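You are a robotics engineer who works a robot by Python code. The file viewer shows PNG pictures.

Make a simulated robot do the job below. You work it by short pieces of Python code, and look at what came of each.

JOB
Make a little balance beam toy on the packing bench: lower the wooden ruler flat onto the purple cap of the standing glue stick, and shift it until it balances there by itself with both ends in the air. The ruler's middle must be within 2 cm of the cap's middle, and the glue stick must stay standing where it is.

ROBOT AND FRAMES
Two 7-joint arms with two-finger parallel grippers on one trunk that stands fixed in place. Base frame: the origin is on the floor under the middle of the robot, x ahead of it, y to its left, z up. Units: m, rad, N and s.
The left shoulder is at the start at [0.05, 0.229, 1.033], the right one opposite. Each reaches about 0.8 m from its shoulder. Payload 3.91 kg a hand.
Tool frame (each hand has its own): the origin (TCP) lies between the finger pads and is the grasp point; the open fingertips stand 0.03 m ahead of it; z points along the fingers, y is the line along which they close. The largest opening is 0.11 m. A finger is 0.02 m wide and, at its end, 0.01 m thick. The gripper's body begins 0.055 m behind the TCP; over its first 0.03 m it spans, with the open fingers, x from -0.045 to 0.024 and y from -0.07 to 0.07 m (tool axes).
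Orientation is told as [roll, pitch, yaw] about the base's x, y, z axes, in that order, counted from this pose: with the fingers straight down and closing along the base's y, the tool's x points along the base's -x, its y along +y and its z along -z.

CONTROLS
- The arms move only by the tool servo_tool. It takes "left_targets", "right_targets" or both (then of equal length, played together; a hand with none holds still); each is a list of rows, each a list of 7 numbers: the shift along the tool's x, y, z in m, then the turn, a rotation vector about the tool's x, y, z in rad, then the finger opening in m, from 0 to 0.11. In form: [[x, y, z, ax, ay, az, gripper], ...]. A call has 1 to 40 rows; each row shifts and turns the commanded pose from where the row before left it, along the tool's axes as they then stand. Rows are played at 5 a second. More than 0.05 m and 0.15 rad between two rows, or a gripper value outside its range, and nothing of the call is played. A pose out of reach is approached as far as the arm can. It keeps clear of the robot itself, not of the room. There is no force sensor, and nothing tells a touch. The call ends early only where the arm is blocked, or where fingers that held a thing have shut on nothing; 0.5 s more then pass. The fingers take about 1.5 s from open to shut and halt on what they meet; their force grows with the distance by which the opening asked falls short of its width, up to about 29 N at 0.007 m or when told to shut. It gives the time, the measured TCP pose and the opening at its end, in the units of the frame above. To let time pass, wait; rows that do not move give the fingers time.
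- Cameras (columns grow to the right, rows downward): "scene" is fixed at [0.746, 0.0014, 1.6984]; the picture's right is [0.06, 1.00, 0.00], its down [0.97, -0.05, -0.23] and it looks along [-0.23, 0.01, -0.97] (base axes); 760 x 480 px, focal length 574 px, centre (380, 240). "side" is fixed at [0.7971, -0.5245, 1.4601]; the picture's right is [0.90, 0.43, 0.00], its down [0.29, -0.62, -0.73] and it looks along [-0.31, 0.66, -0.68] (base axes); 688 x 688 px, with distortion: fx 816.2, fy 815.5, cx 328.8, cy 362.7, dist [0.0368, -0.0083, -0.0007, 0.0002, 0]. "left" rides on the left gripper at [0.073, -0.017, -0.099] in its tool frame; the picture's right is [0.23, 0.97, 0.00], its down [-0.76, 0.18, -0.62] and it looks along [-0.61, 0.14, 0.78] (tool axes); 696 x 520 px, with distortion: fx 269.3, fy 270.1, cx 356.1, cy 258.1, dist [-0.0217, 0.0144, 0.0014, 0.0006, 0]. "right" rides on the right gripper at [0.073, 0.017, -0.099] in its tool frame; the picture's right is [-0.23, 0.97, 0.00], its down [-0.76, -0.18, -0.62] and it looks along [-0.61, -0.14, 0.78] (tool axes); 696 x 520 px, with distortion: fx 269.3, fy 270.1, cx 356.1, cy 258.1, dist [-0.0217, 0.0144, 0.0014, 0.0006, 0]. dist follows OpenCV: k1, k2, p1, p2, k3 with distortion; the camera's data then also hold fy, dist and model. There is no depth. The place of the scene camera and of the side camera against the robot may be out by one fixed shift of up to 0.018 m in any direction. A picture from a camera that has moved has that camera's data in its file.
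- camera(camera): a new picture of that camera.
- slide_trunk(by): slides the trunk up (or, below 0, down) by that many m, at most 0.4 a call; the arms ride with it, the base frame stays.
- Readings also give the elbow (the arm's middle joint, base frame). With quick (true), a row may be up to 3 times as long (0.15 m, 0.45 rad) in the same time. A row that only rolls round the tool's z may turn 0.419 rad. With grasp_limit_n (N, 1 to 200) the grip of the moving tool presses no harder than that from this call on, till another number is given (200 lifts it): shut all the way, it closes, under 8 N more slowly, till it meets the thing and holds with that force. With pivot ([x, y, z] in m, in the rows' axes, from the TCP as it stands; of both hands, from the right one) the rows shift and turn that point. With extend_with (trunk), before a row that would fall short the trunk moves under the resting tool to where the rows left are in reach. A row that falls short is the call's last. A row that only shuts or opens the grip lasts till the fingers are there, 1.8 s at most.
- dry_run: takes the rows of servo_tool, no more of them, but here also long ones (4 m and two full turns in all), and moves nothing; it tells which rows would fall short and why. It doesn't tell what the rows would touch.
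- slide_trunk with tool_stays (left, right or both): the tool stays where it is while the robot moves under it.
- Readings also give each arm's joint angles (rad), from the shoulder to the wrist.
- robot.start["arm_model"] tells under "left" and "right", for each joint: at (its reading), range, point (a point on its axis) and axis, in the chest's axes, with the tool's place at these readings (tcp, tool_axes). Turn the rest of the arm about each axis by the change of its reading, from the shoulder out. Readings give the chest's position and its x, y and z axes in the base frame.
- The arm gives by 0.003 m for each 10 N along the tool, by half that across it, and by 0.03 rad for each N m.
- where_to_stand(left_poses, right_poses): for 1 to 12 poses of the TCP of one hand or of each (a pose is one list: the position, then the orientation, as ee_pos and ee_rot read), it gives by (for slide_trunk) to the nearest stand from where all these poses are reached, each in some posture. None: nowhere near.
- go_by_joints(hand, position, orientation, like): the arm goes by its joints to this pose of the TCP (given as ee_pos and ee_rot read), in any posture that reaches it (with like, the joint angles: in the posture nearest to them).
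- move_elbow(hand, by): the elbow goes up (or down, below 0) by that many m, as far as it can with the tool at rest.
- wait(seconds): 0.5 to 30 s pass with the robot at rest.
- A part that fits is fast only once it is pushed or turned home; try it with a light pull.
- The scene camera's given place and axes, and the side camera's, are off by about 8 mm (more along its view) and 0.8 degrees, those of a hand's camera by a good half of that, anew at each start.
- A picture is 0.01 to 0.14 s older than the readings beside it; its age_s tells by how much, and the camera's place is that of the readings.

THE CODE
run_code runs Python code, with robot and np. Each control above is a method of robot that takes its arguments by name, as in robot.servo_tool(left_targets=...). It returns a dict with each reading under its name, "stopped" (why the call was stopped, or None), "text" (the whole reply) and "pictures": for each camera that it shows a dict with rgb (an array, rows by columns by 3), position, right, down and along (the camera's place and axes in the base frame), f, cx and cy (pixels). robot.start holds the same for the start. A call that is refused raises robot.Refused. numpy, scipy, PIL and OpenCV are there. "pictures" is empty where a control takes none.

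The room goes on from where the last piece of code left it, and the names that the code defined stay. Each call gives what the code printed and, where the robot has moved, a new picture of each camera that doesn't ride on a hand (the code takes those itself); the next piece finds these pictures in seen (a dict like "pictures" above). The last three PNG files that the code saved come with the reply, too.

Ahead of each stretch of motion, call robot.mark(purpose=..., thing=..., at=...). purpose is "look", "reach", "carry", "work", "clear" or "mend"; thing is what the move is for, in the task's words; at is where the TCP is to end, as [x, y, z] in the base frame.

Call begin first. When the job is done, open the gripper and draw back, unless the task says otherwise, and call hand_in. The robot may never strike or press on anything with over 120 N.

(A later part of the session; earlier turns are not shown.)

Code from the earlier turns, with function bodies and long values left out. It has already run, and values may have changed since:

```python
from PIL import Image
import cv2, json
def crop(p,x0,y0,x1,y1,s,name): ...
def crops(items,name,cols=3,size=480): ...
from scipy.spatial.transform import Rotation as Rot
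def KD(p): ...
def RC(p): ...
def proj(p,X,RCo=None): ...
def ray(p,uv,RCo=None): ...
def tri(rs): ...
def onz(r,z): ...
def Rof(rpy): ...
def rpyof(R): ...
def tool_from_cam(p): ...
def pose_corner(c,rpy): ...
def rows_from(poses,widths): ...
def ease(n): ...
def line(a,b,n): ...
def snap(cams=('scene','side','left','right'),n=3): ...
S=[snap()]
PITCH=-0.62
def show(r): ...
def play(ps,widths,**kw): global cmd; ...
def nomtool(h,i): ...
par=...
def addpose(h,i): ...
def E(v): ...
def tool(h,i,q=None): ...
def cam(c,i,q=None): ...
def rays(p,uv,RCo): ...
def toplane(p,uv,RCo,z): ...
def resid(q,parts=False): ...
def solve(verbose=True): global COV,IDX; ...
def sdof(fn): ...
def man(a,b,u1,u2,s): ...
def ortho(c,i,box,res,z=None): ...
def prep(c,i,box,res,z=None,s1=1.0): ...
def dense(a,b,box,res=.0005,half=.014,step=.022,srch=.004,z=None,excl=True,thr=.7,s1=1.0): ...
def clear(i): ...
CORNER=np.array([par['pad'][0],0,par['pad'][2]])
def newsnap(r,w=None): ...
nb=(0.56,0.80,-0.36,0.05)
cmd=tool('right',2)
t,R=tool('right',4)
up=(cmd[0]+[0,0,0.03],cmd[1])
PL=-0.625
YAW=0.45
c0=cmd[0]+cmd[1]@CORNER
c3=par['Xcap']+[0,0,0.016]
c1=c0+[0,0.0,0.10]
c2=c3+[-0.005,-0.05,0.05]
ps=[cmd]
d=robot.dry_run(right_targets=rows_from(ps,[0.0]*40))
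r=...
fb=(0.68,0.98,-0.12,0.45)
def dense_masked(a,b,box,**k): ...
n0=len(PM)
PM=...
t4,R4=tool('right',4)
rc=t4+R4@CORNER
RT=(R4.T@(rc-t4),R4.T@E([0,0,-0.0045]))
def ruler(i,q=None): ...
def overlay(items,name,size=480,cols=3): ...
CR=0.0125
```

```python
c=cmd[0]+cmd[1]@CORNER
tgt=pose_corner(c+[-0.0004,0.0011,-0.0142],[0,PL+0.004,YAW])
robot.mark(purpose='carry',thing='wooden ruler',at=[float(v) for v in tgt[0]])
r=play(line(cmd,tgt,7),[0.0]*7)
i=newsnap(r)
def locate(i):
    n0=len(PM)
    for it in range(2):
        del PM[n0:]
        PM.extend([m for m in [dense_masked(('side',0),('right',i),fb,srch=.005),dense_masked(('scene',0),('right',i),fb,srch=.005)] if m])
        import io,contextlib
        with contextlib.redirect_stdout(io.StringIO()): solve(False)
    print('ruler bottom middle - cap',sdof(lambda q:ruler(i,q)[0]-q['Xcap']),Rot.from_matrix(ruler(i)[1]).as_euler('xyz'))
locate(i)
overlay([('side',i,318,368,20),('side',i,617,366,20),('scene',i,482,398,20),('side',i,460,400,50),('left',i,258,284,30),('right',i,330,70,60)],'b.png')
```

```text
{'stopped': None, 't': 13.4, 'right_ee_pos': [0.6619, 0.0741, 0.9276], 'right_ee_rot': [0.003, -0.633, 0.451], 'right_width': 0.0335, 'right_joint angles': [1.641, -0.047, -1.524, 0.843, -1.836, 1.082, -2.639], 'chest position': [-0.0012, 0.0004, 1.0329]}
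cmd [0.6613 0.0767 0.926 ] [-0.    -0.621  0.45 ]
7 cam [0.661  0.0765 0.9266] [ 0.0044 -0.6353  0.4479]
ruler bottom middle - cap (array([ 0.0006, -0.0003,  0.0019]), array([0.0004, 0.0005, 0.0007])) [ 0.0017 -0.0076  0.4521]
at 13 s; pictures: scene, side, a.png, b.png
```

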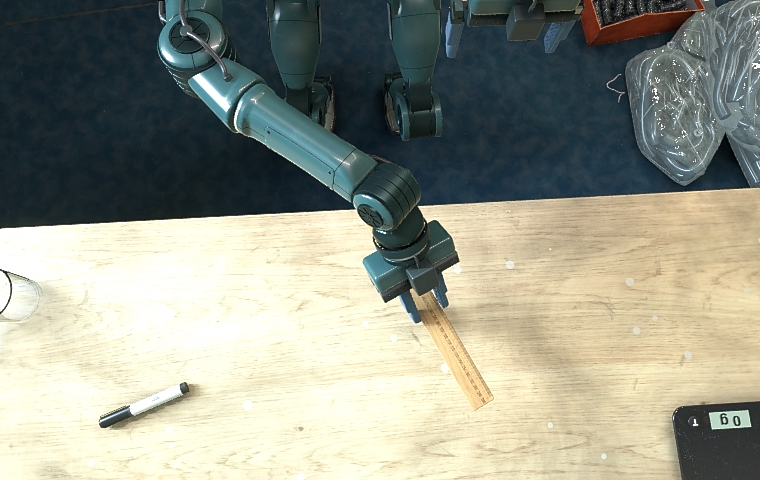

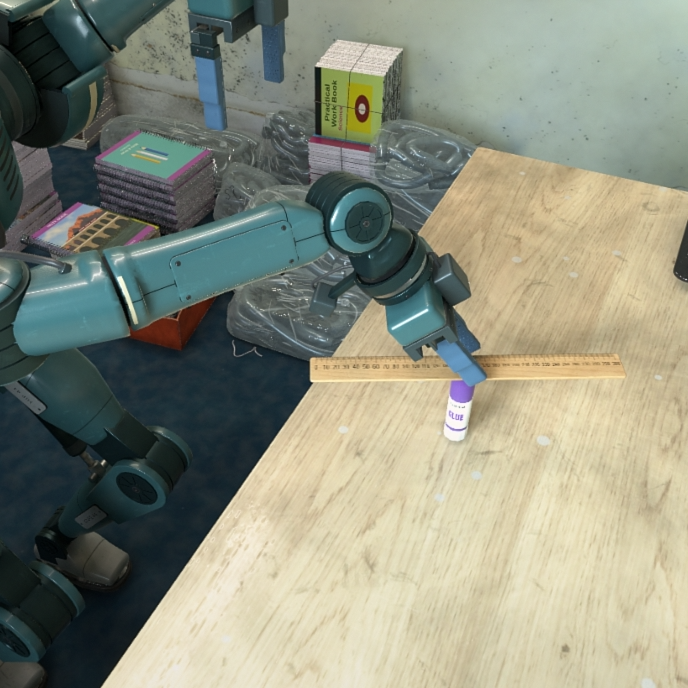

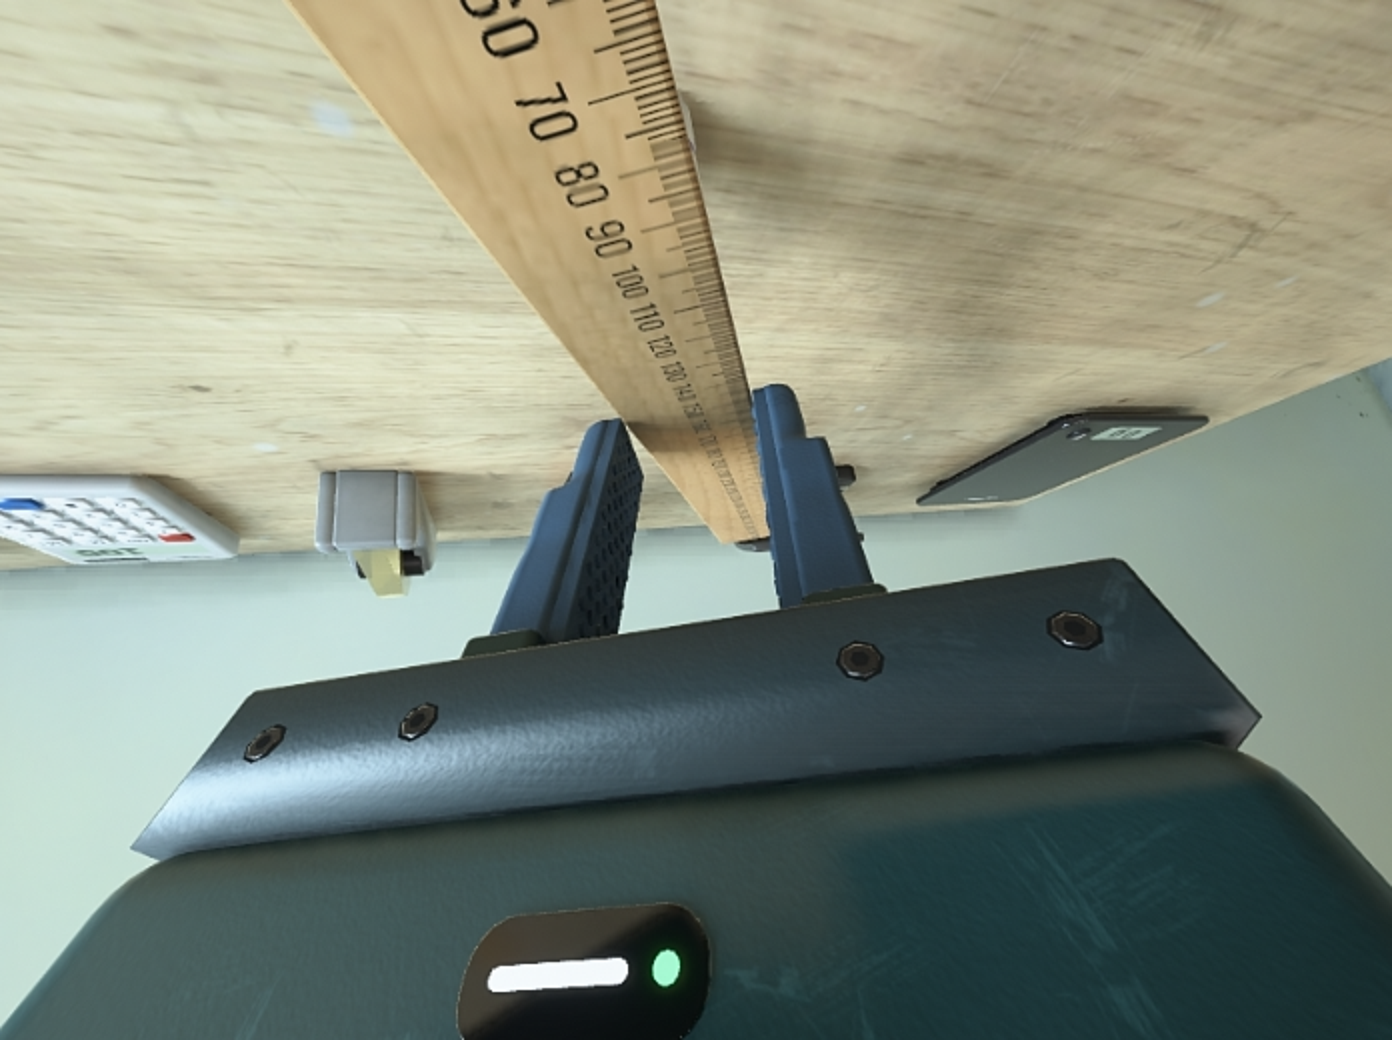

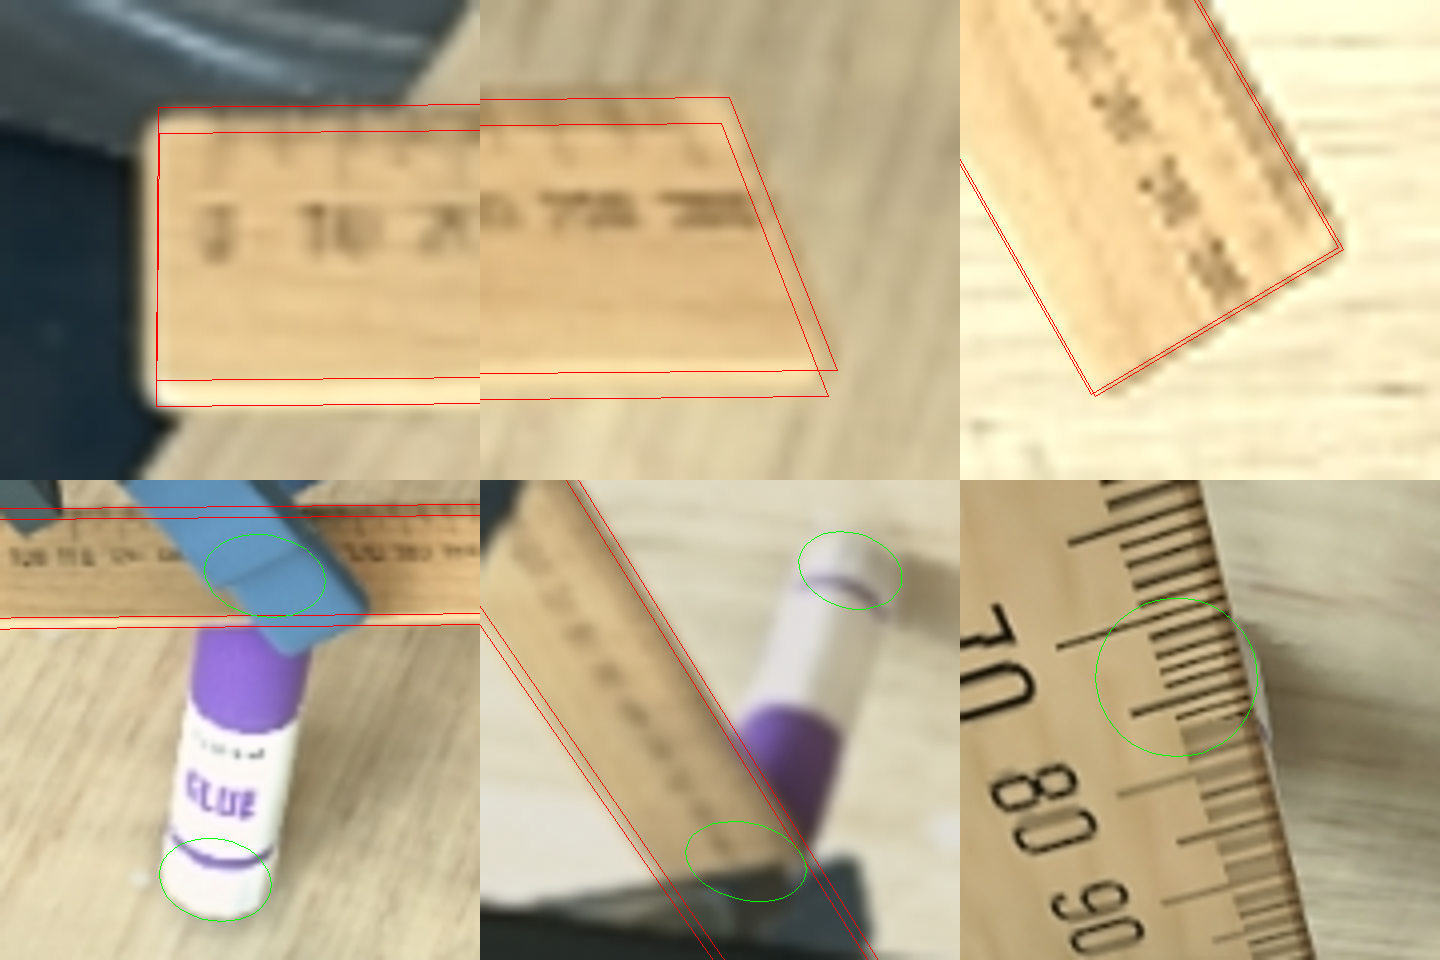

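```python
tgt=(cmd[0]+[0,0,-0.0017],cmd[1])
robot.mark(purpose='carry',thing='wooden ruler',at=[float(v) for v in tgt[0]])
r=play(line(cmd,tgt,3),[0.0]*3)
i=newsnap(r); locate(i)
overlay([('side',i,318,368,20),('side',i,617,366,20),('scene',i,482,398,20),('side',i,460,400,50),('left',i,258,284,30),('right',i,330,70,60)],'b.png')
```

```text
{'stopped': None, 't': 14.4, 'right_ee_pos': [0.6619, 0.0742, 0.9274], 'right_ee_rot': [0.003, -0.629, 0.449], 'right_width': 0.0335, 'right_joint angles': [1.641, -0.049, -1.522, 0.838, -1.833, 1.084, -2.642], 'chest position': [-0.0013, 0.0004, 1.0329]}
cmd [0.6613 0.0767 0.9243] [-0.    -0.621  0.45 ]
8 cam [0.6623 0.0751 0.926 ] [ 0.0041 -0.6315  0.447 ]
ruler bottom middle - cap (array([ 0.0004, -0.0002,  0.0018]), array([0.0004, 0.0005, 0.0007])) [ 0.0016 -0.0076  0.4512]
at 14 s; pictures: scene, side, a.png, b.png
```

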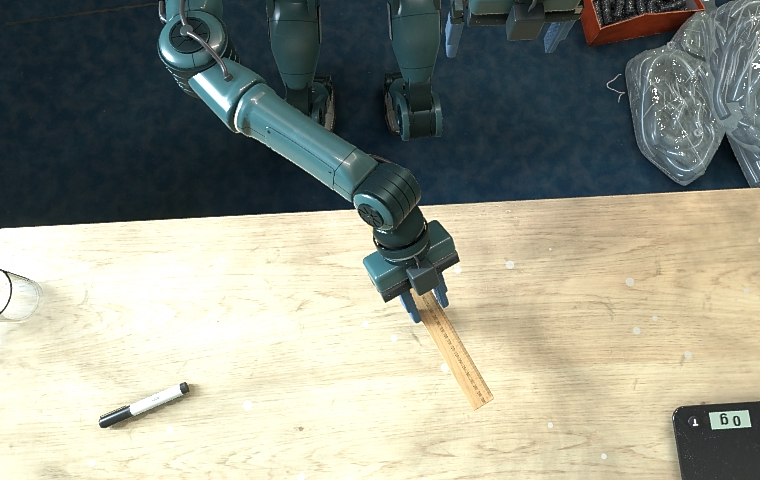

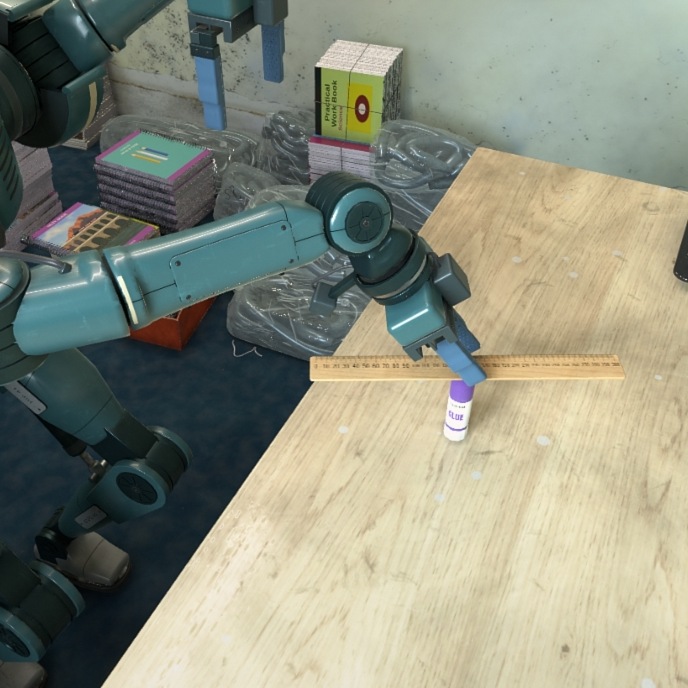

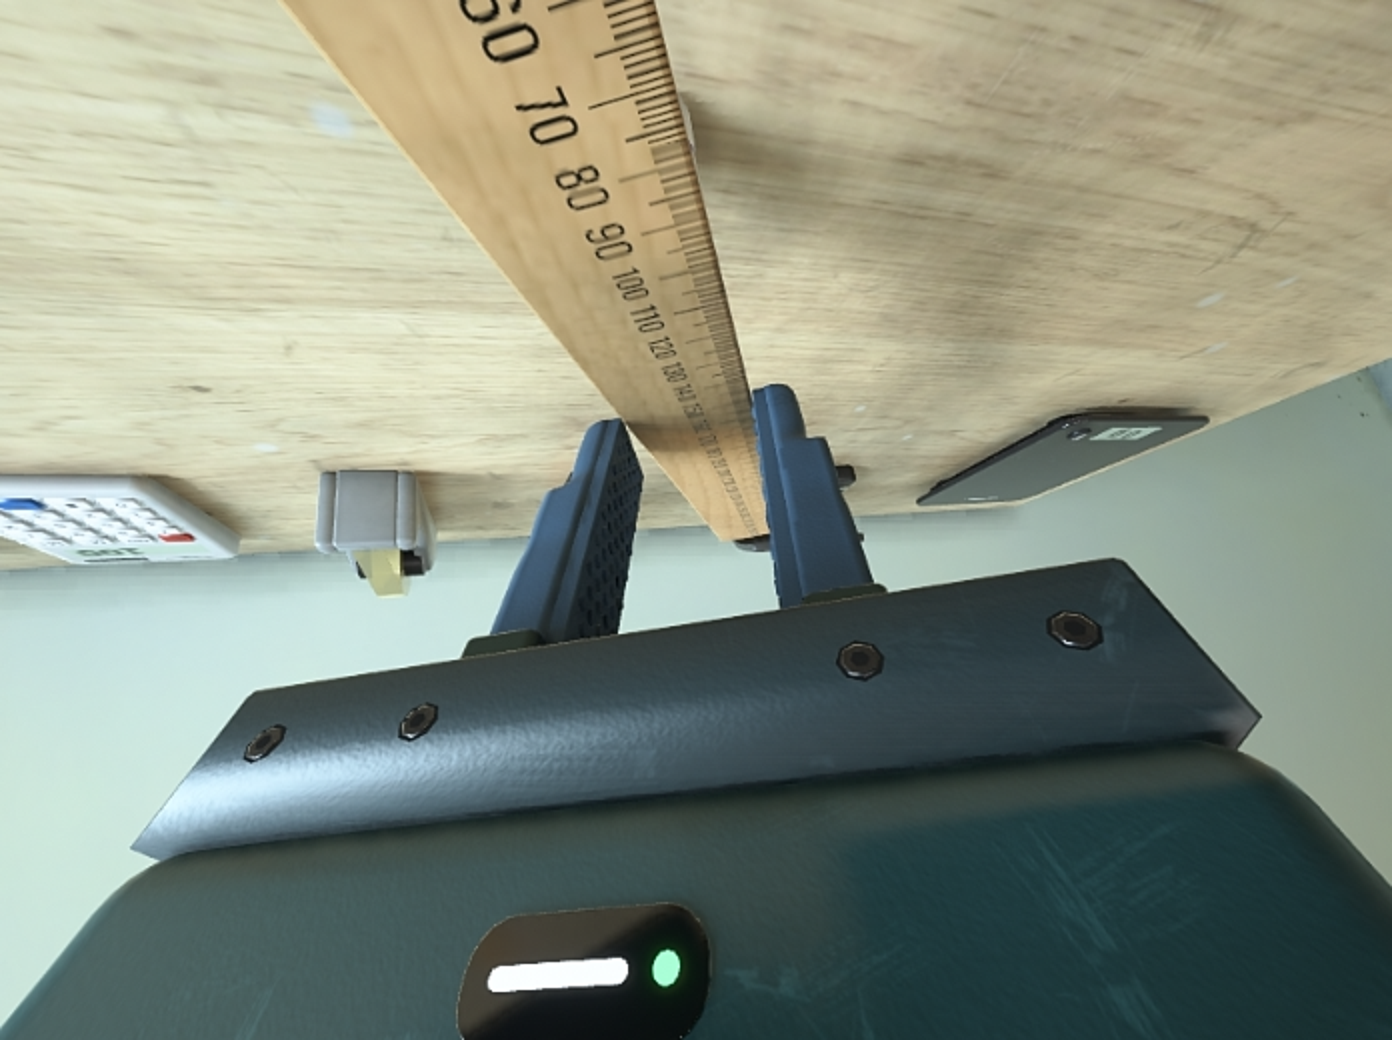

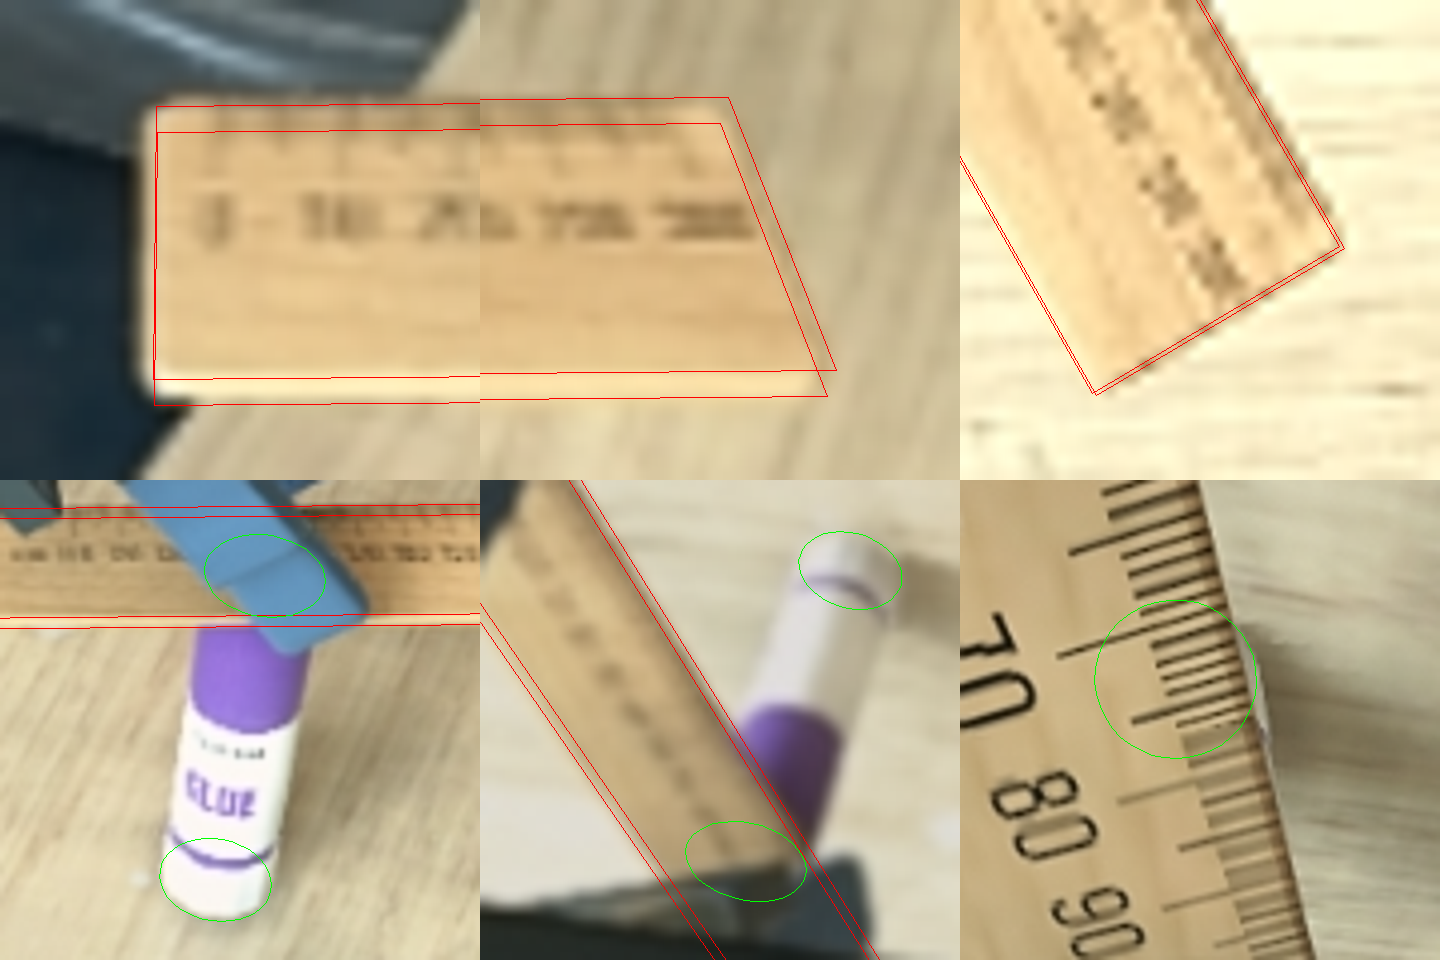

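```python
tgt=(cmd[0]+[0,0,0.0017],cmd[1])
robot.mark(purpose='clear',thing='wooden ruler',at=[float(v) for v in tgt[0]])
ps=line(cmd,tgt,2)+[tgt]*5
r=play(ps,[0.0,0.0,0.029,0.032,0.035,0.038,0.042])
i=newsnap(r)
crops([(S[i]['side'],467,380,170),(S[i]['scene'],425,305,50)],'b.png',cols=2,size=680)
```

```text
{'stopped': None, 't': 16.2, 'right_ee_pos': [0.6624, 0.0752, 0.9278], 'right_ee_rot': [0.002, -0.629, 0.45], 'right_width': 0.0421, 'right_joint angles': [1.642, -0.052, -1.524, 0.834, -1.833, 1.086, -2.642], 'chest position': [-0.0011, 0.0004, 1.0328]}
cmd [0.6613 0.0767 0.926 ] [-0.    -0.621  0.45 ]
9 cam [0.6616 0.0772 0.9258] [ 0.0036 -0.6296  0.4483]
at 16 s; pictures: scene, side, a.png, b.png
```

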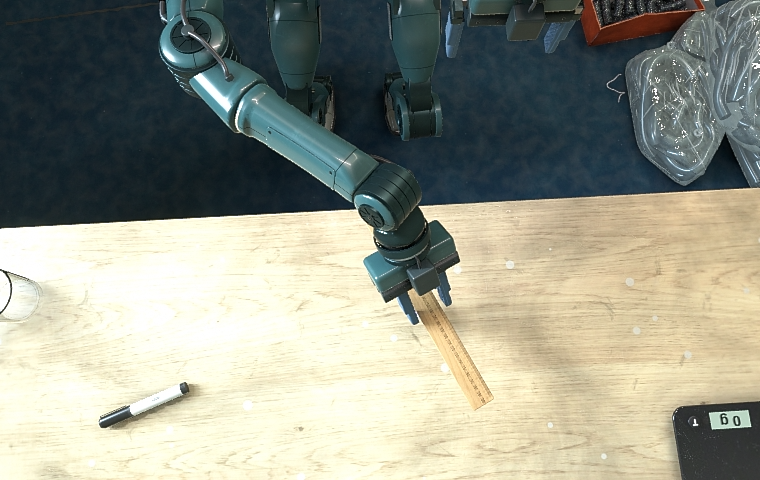

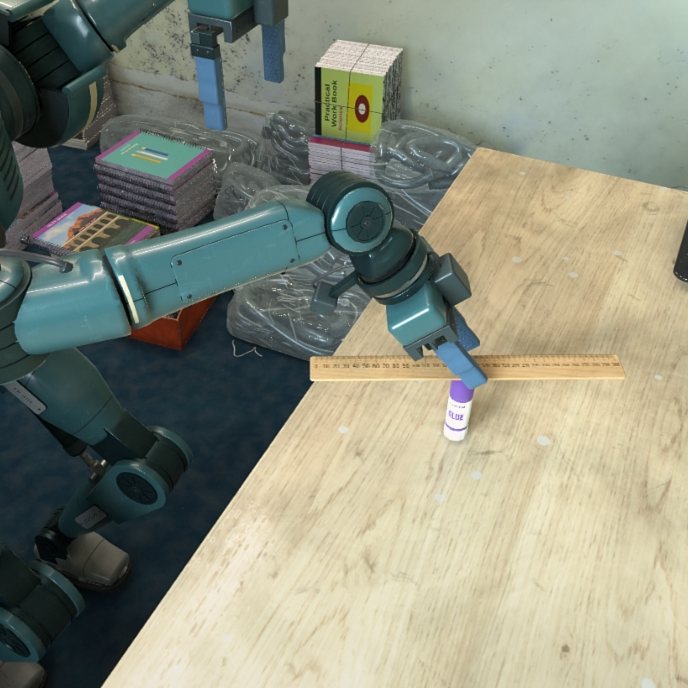

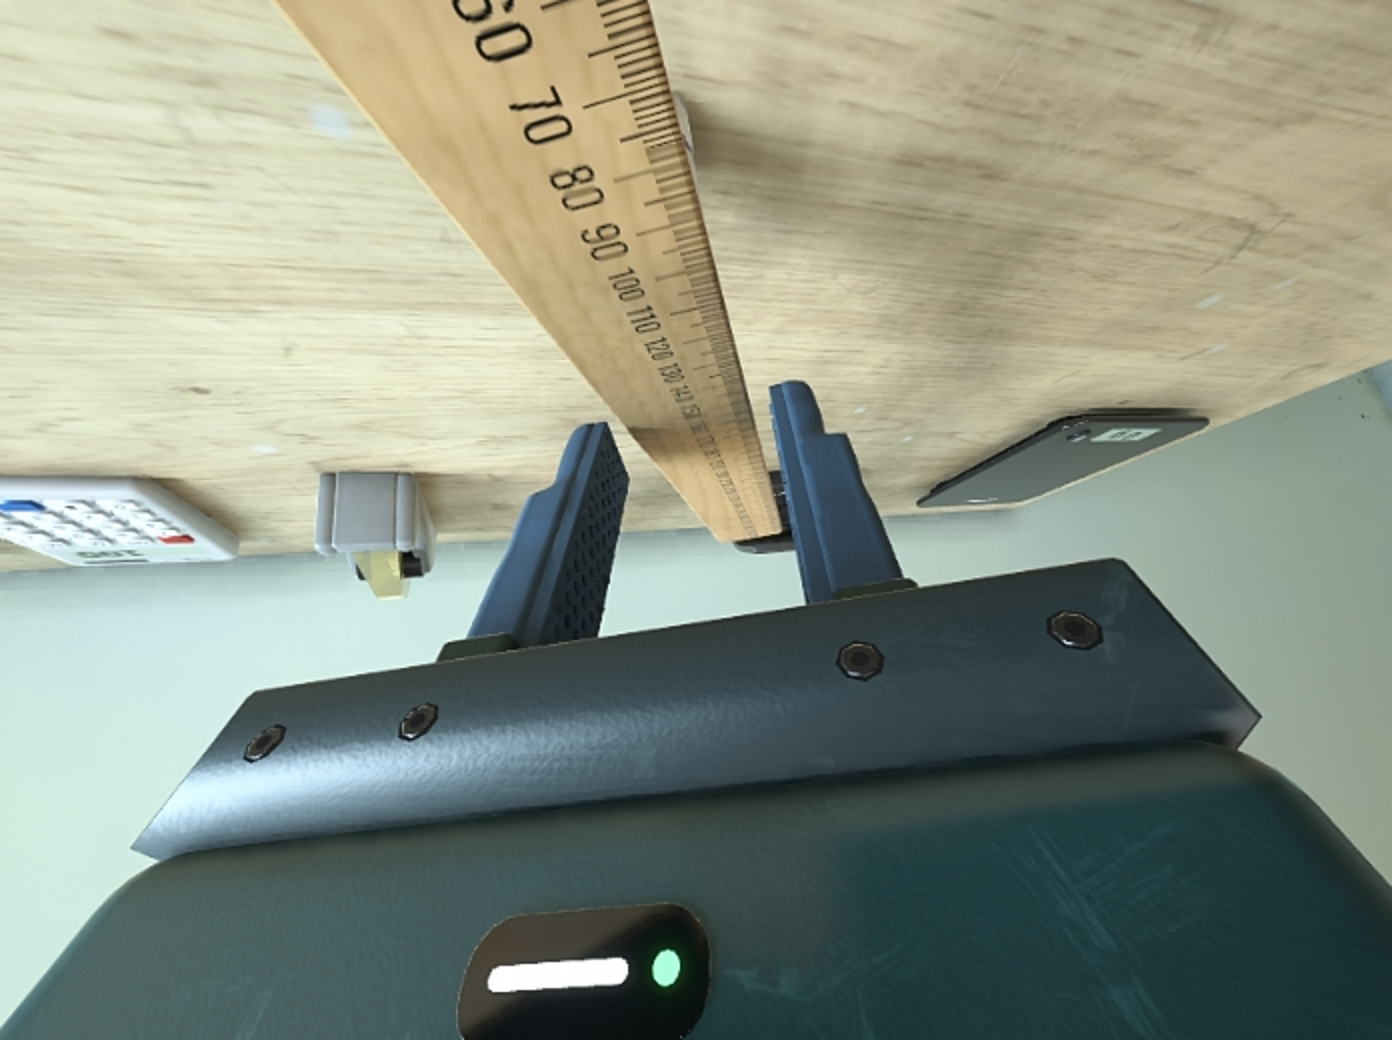

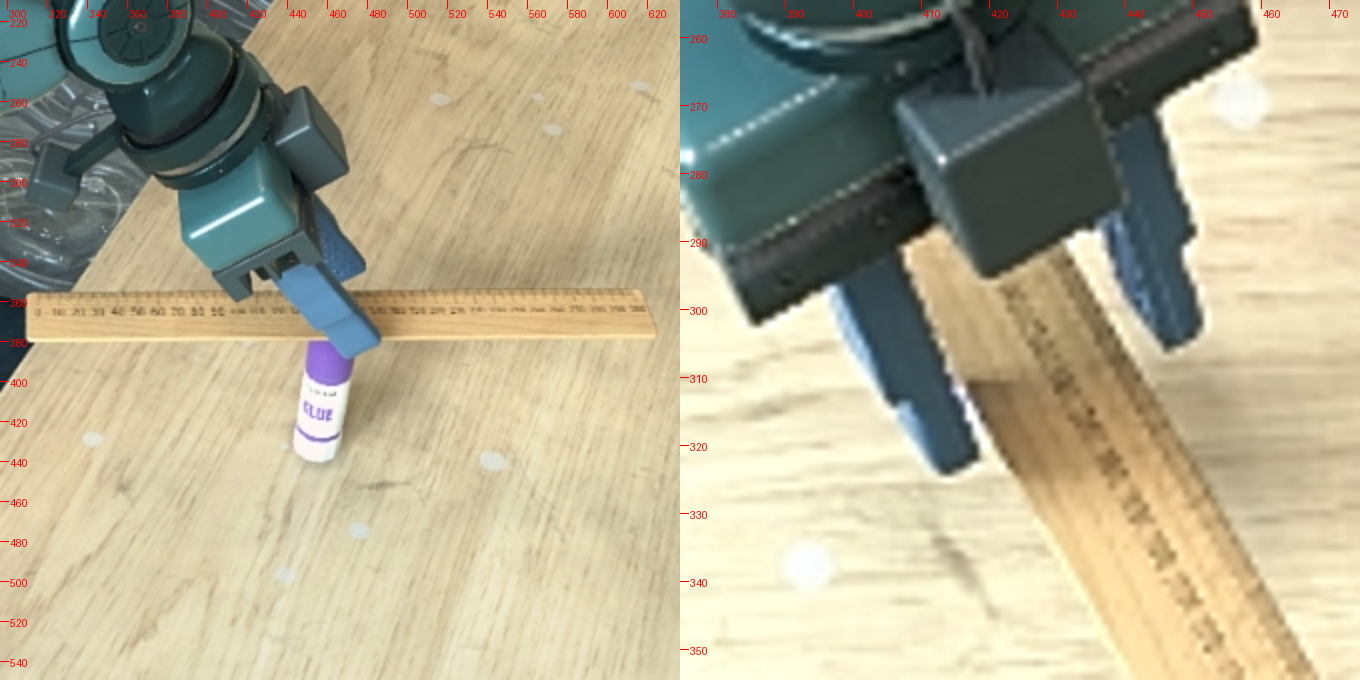

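```python
p0=cmd[0]; back=np.array([-np.cos(YAW),-np.sin(YAW),0])
p1=p0+0.02*back+[0,0,0.06]; p2=p0+0.06*back+[0,0,0.10]; p3=np.array([0.55,-0.06,1.04])
ps=[cmd]
for s in ease(13)[1:]:
    ps.append(((1-s)**3*p0+3*(1-s)**2*s*p1+3*(1-s)*s*s*p2+s**3*p3,cmd[1]))
ws=[0.056,0.07,0.084,0.098]+[0.11]*20
d=robot.dry_run(right_targets=rows_from(ps,ws)); print(d['text'])
if 'every row is in reach' in d['text']:
    robot.mark(purpose='clear',thing='wooden ruler',at=[float(v) for v in p3])
    r=play(ps,ws)
    ia=newsnap(r)
    r=robot.wait(seconds=3); ib=newsnap(r)
    crops([(S[ia]['side'],318,368,20),(S[ia]['side'],617,366,20),(S[ia]['scene'],482,398,20),(S[ib]['side'],318,368,20),(S[ib]['side'],617,366,20),(S[ib]['scene'],482,398,20),(S[ib]['scene'],372,214,20),(S[0]['side'],456,418,30),(S[ib]['side'],456,418,30)],'a.png')
```

```text
every row is in reach
{'stopped': None, 't': 19.1, 'right_ee_pos': [0.5498, -0.0611, 1.0401], 'right_ee_rot': [0.002, -0.631, 0.45], 'right_width': 0.1097, 'right_joint angles': [1.836, 0.524, -1.415, 1.641, -1.723, 1.351, -2.433], 'chest position': [-0.0012, 0.0003, 1.0328]}
cmd [ 0.55 -0.06  1.04] [-0.    -0.621  0.45 ]
10 cam [ 0.5483 -0.0586  1.0388] [ 0.0013 -0.6313  0.4498]
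11 cam [ 0.5487 -0.0581  1.0387] [ 0.0006 -0.6296  0.45  ]
at 22 s; pictures: scene, side, a.png
```

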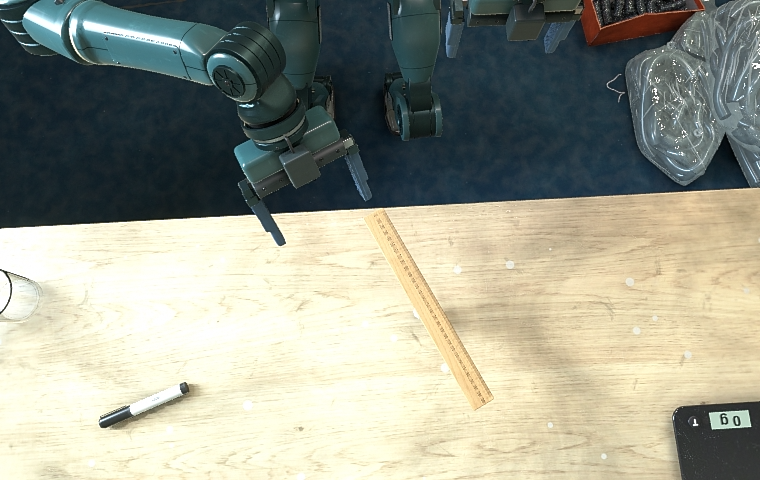

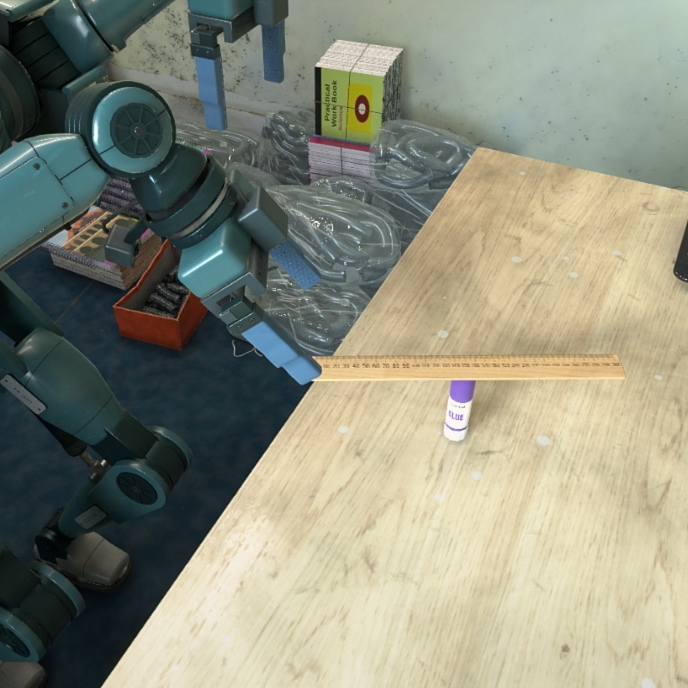

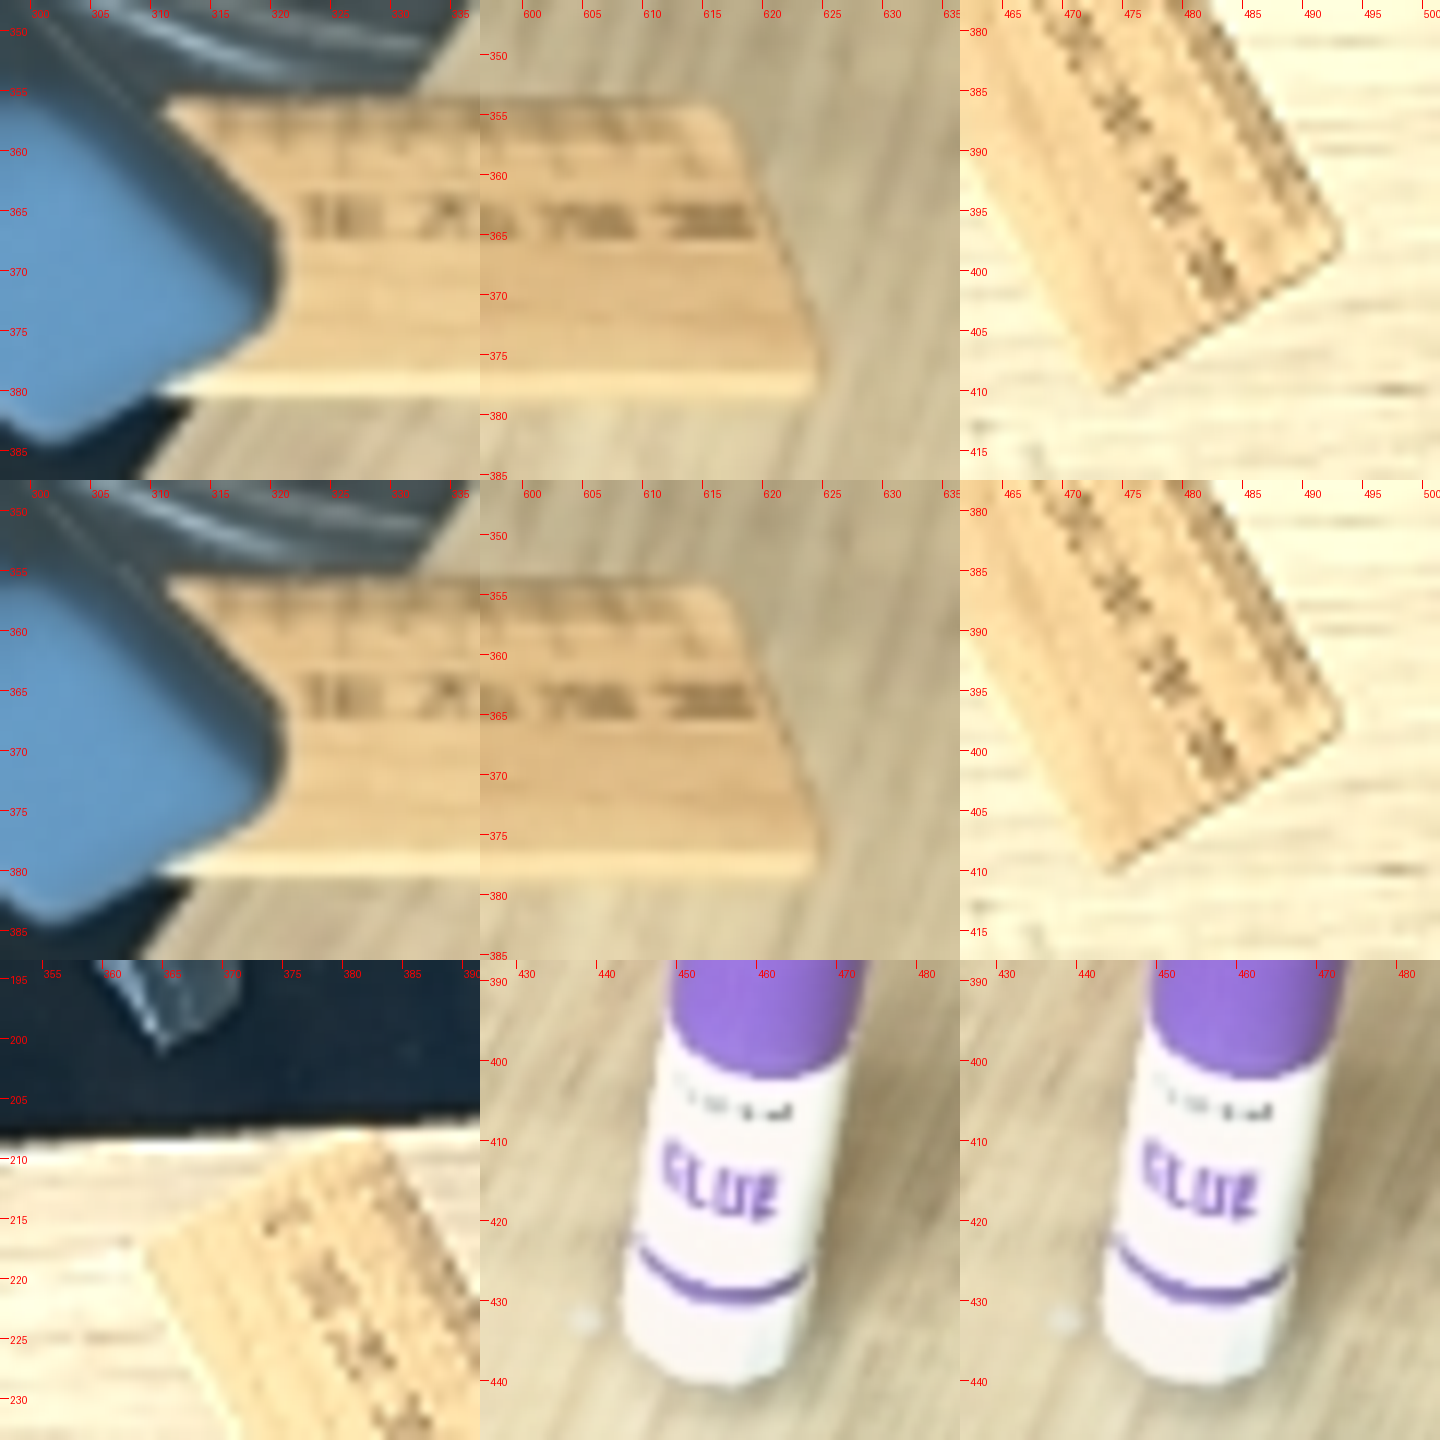

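```python
Q=toplane(S[ib]['scene'],[(363,217.5),(382.5,207),(493.7,398.3),(473.7,410.3)],cam('scene',0),0.8995)
print('middle - cap (mm)',1000*(Q.mean(0)-par['Xcap'])[:2])
for us,ud in [((382.5,207),(309.5,355.7)),((493.7,398.3),(617,353.8))]:
    X,e=tri([ray(S[ib]['scene'],us,cam('scene',0)),ray(S[ib]['side'],ud,cam('side',0))]); print('end above bench',X[2]-par['zt'][0],e)
```

```text
middle - cap (mm) [0.4942 0.2587]
end above bench 0.09913774256524865 [np.float64(0.5), np.float64(0.5)]
end above bench 0.10032193024895475 [np.float64(0.2), np.float64(0.2)]
at 22 s; pictures: none, as the robot has not moved
```

Request:
hand_in()

```text
Handed in.
```

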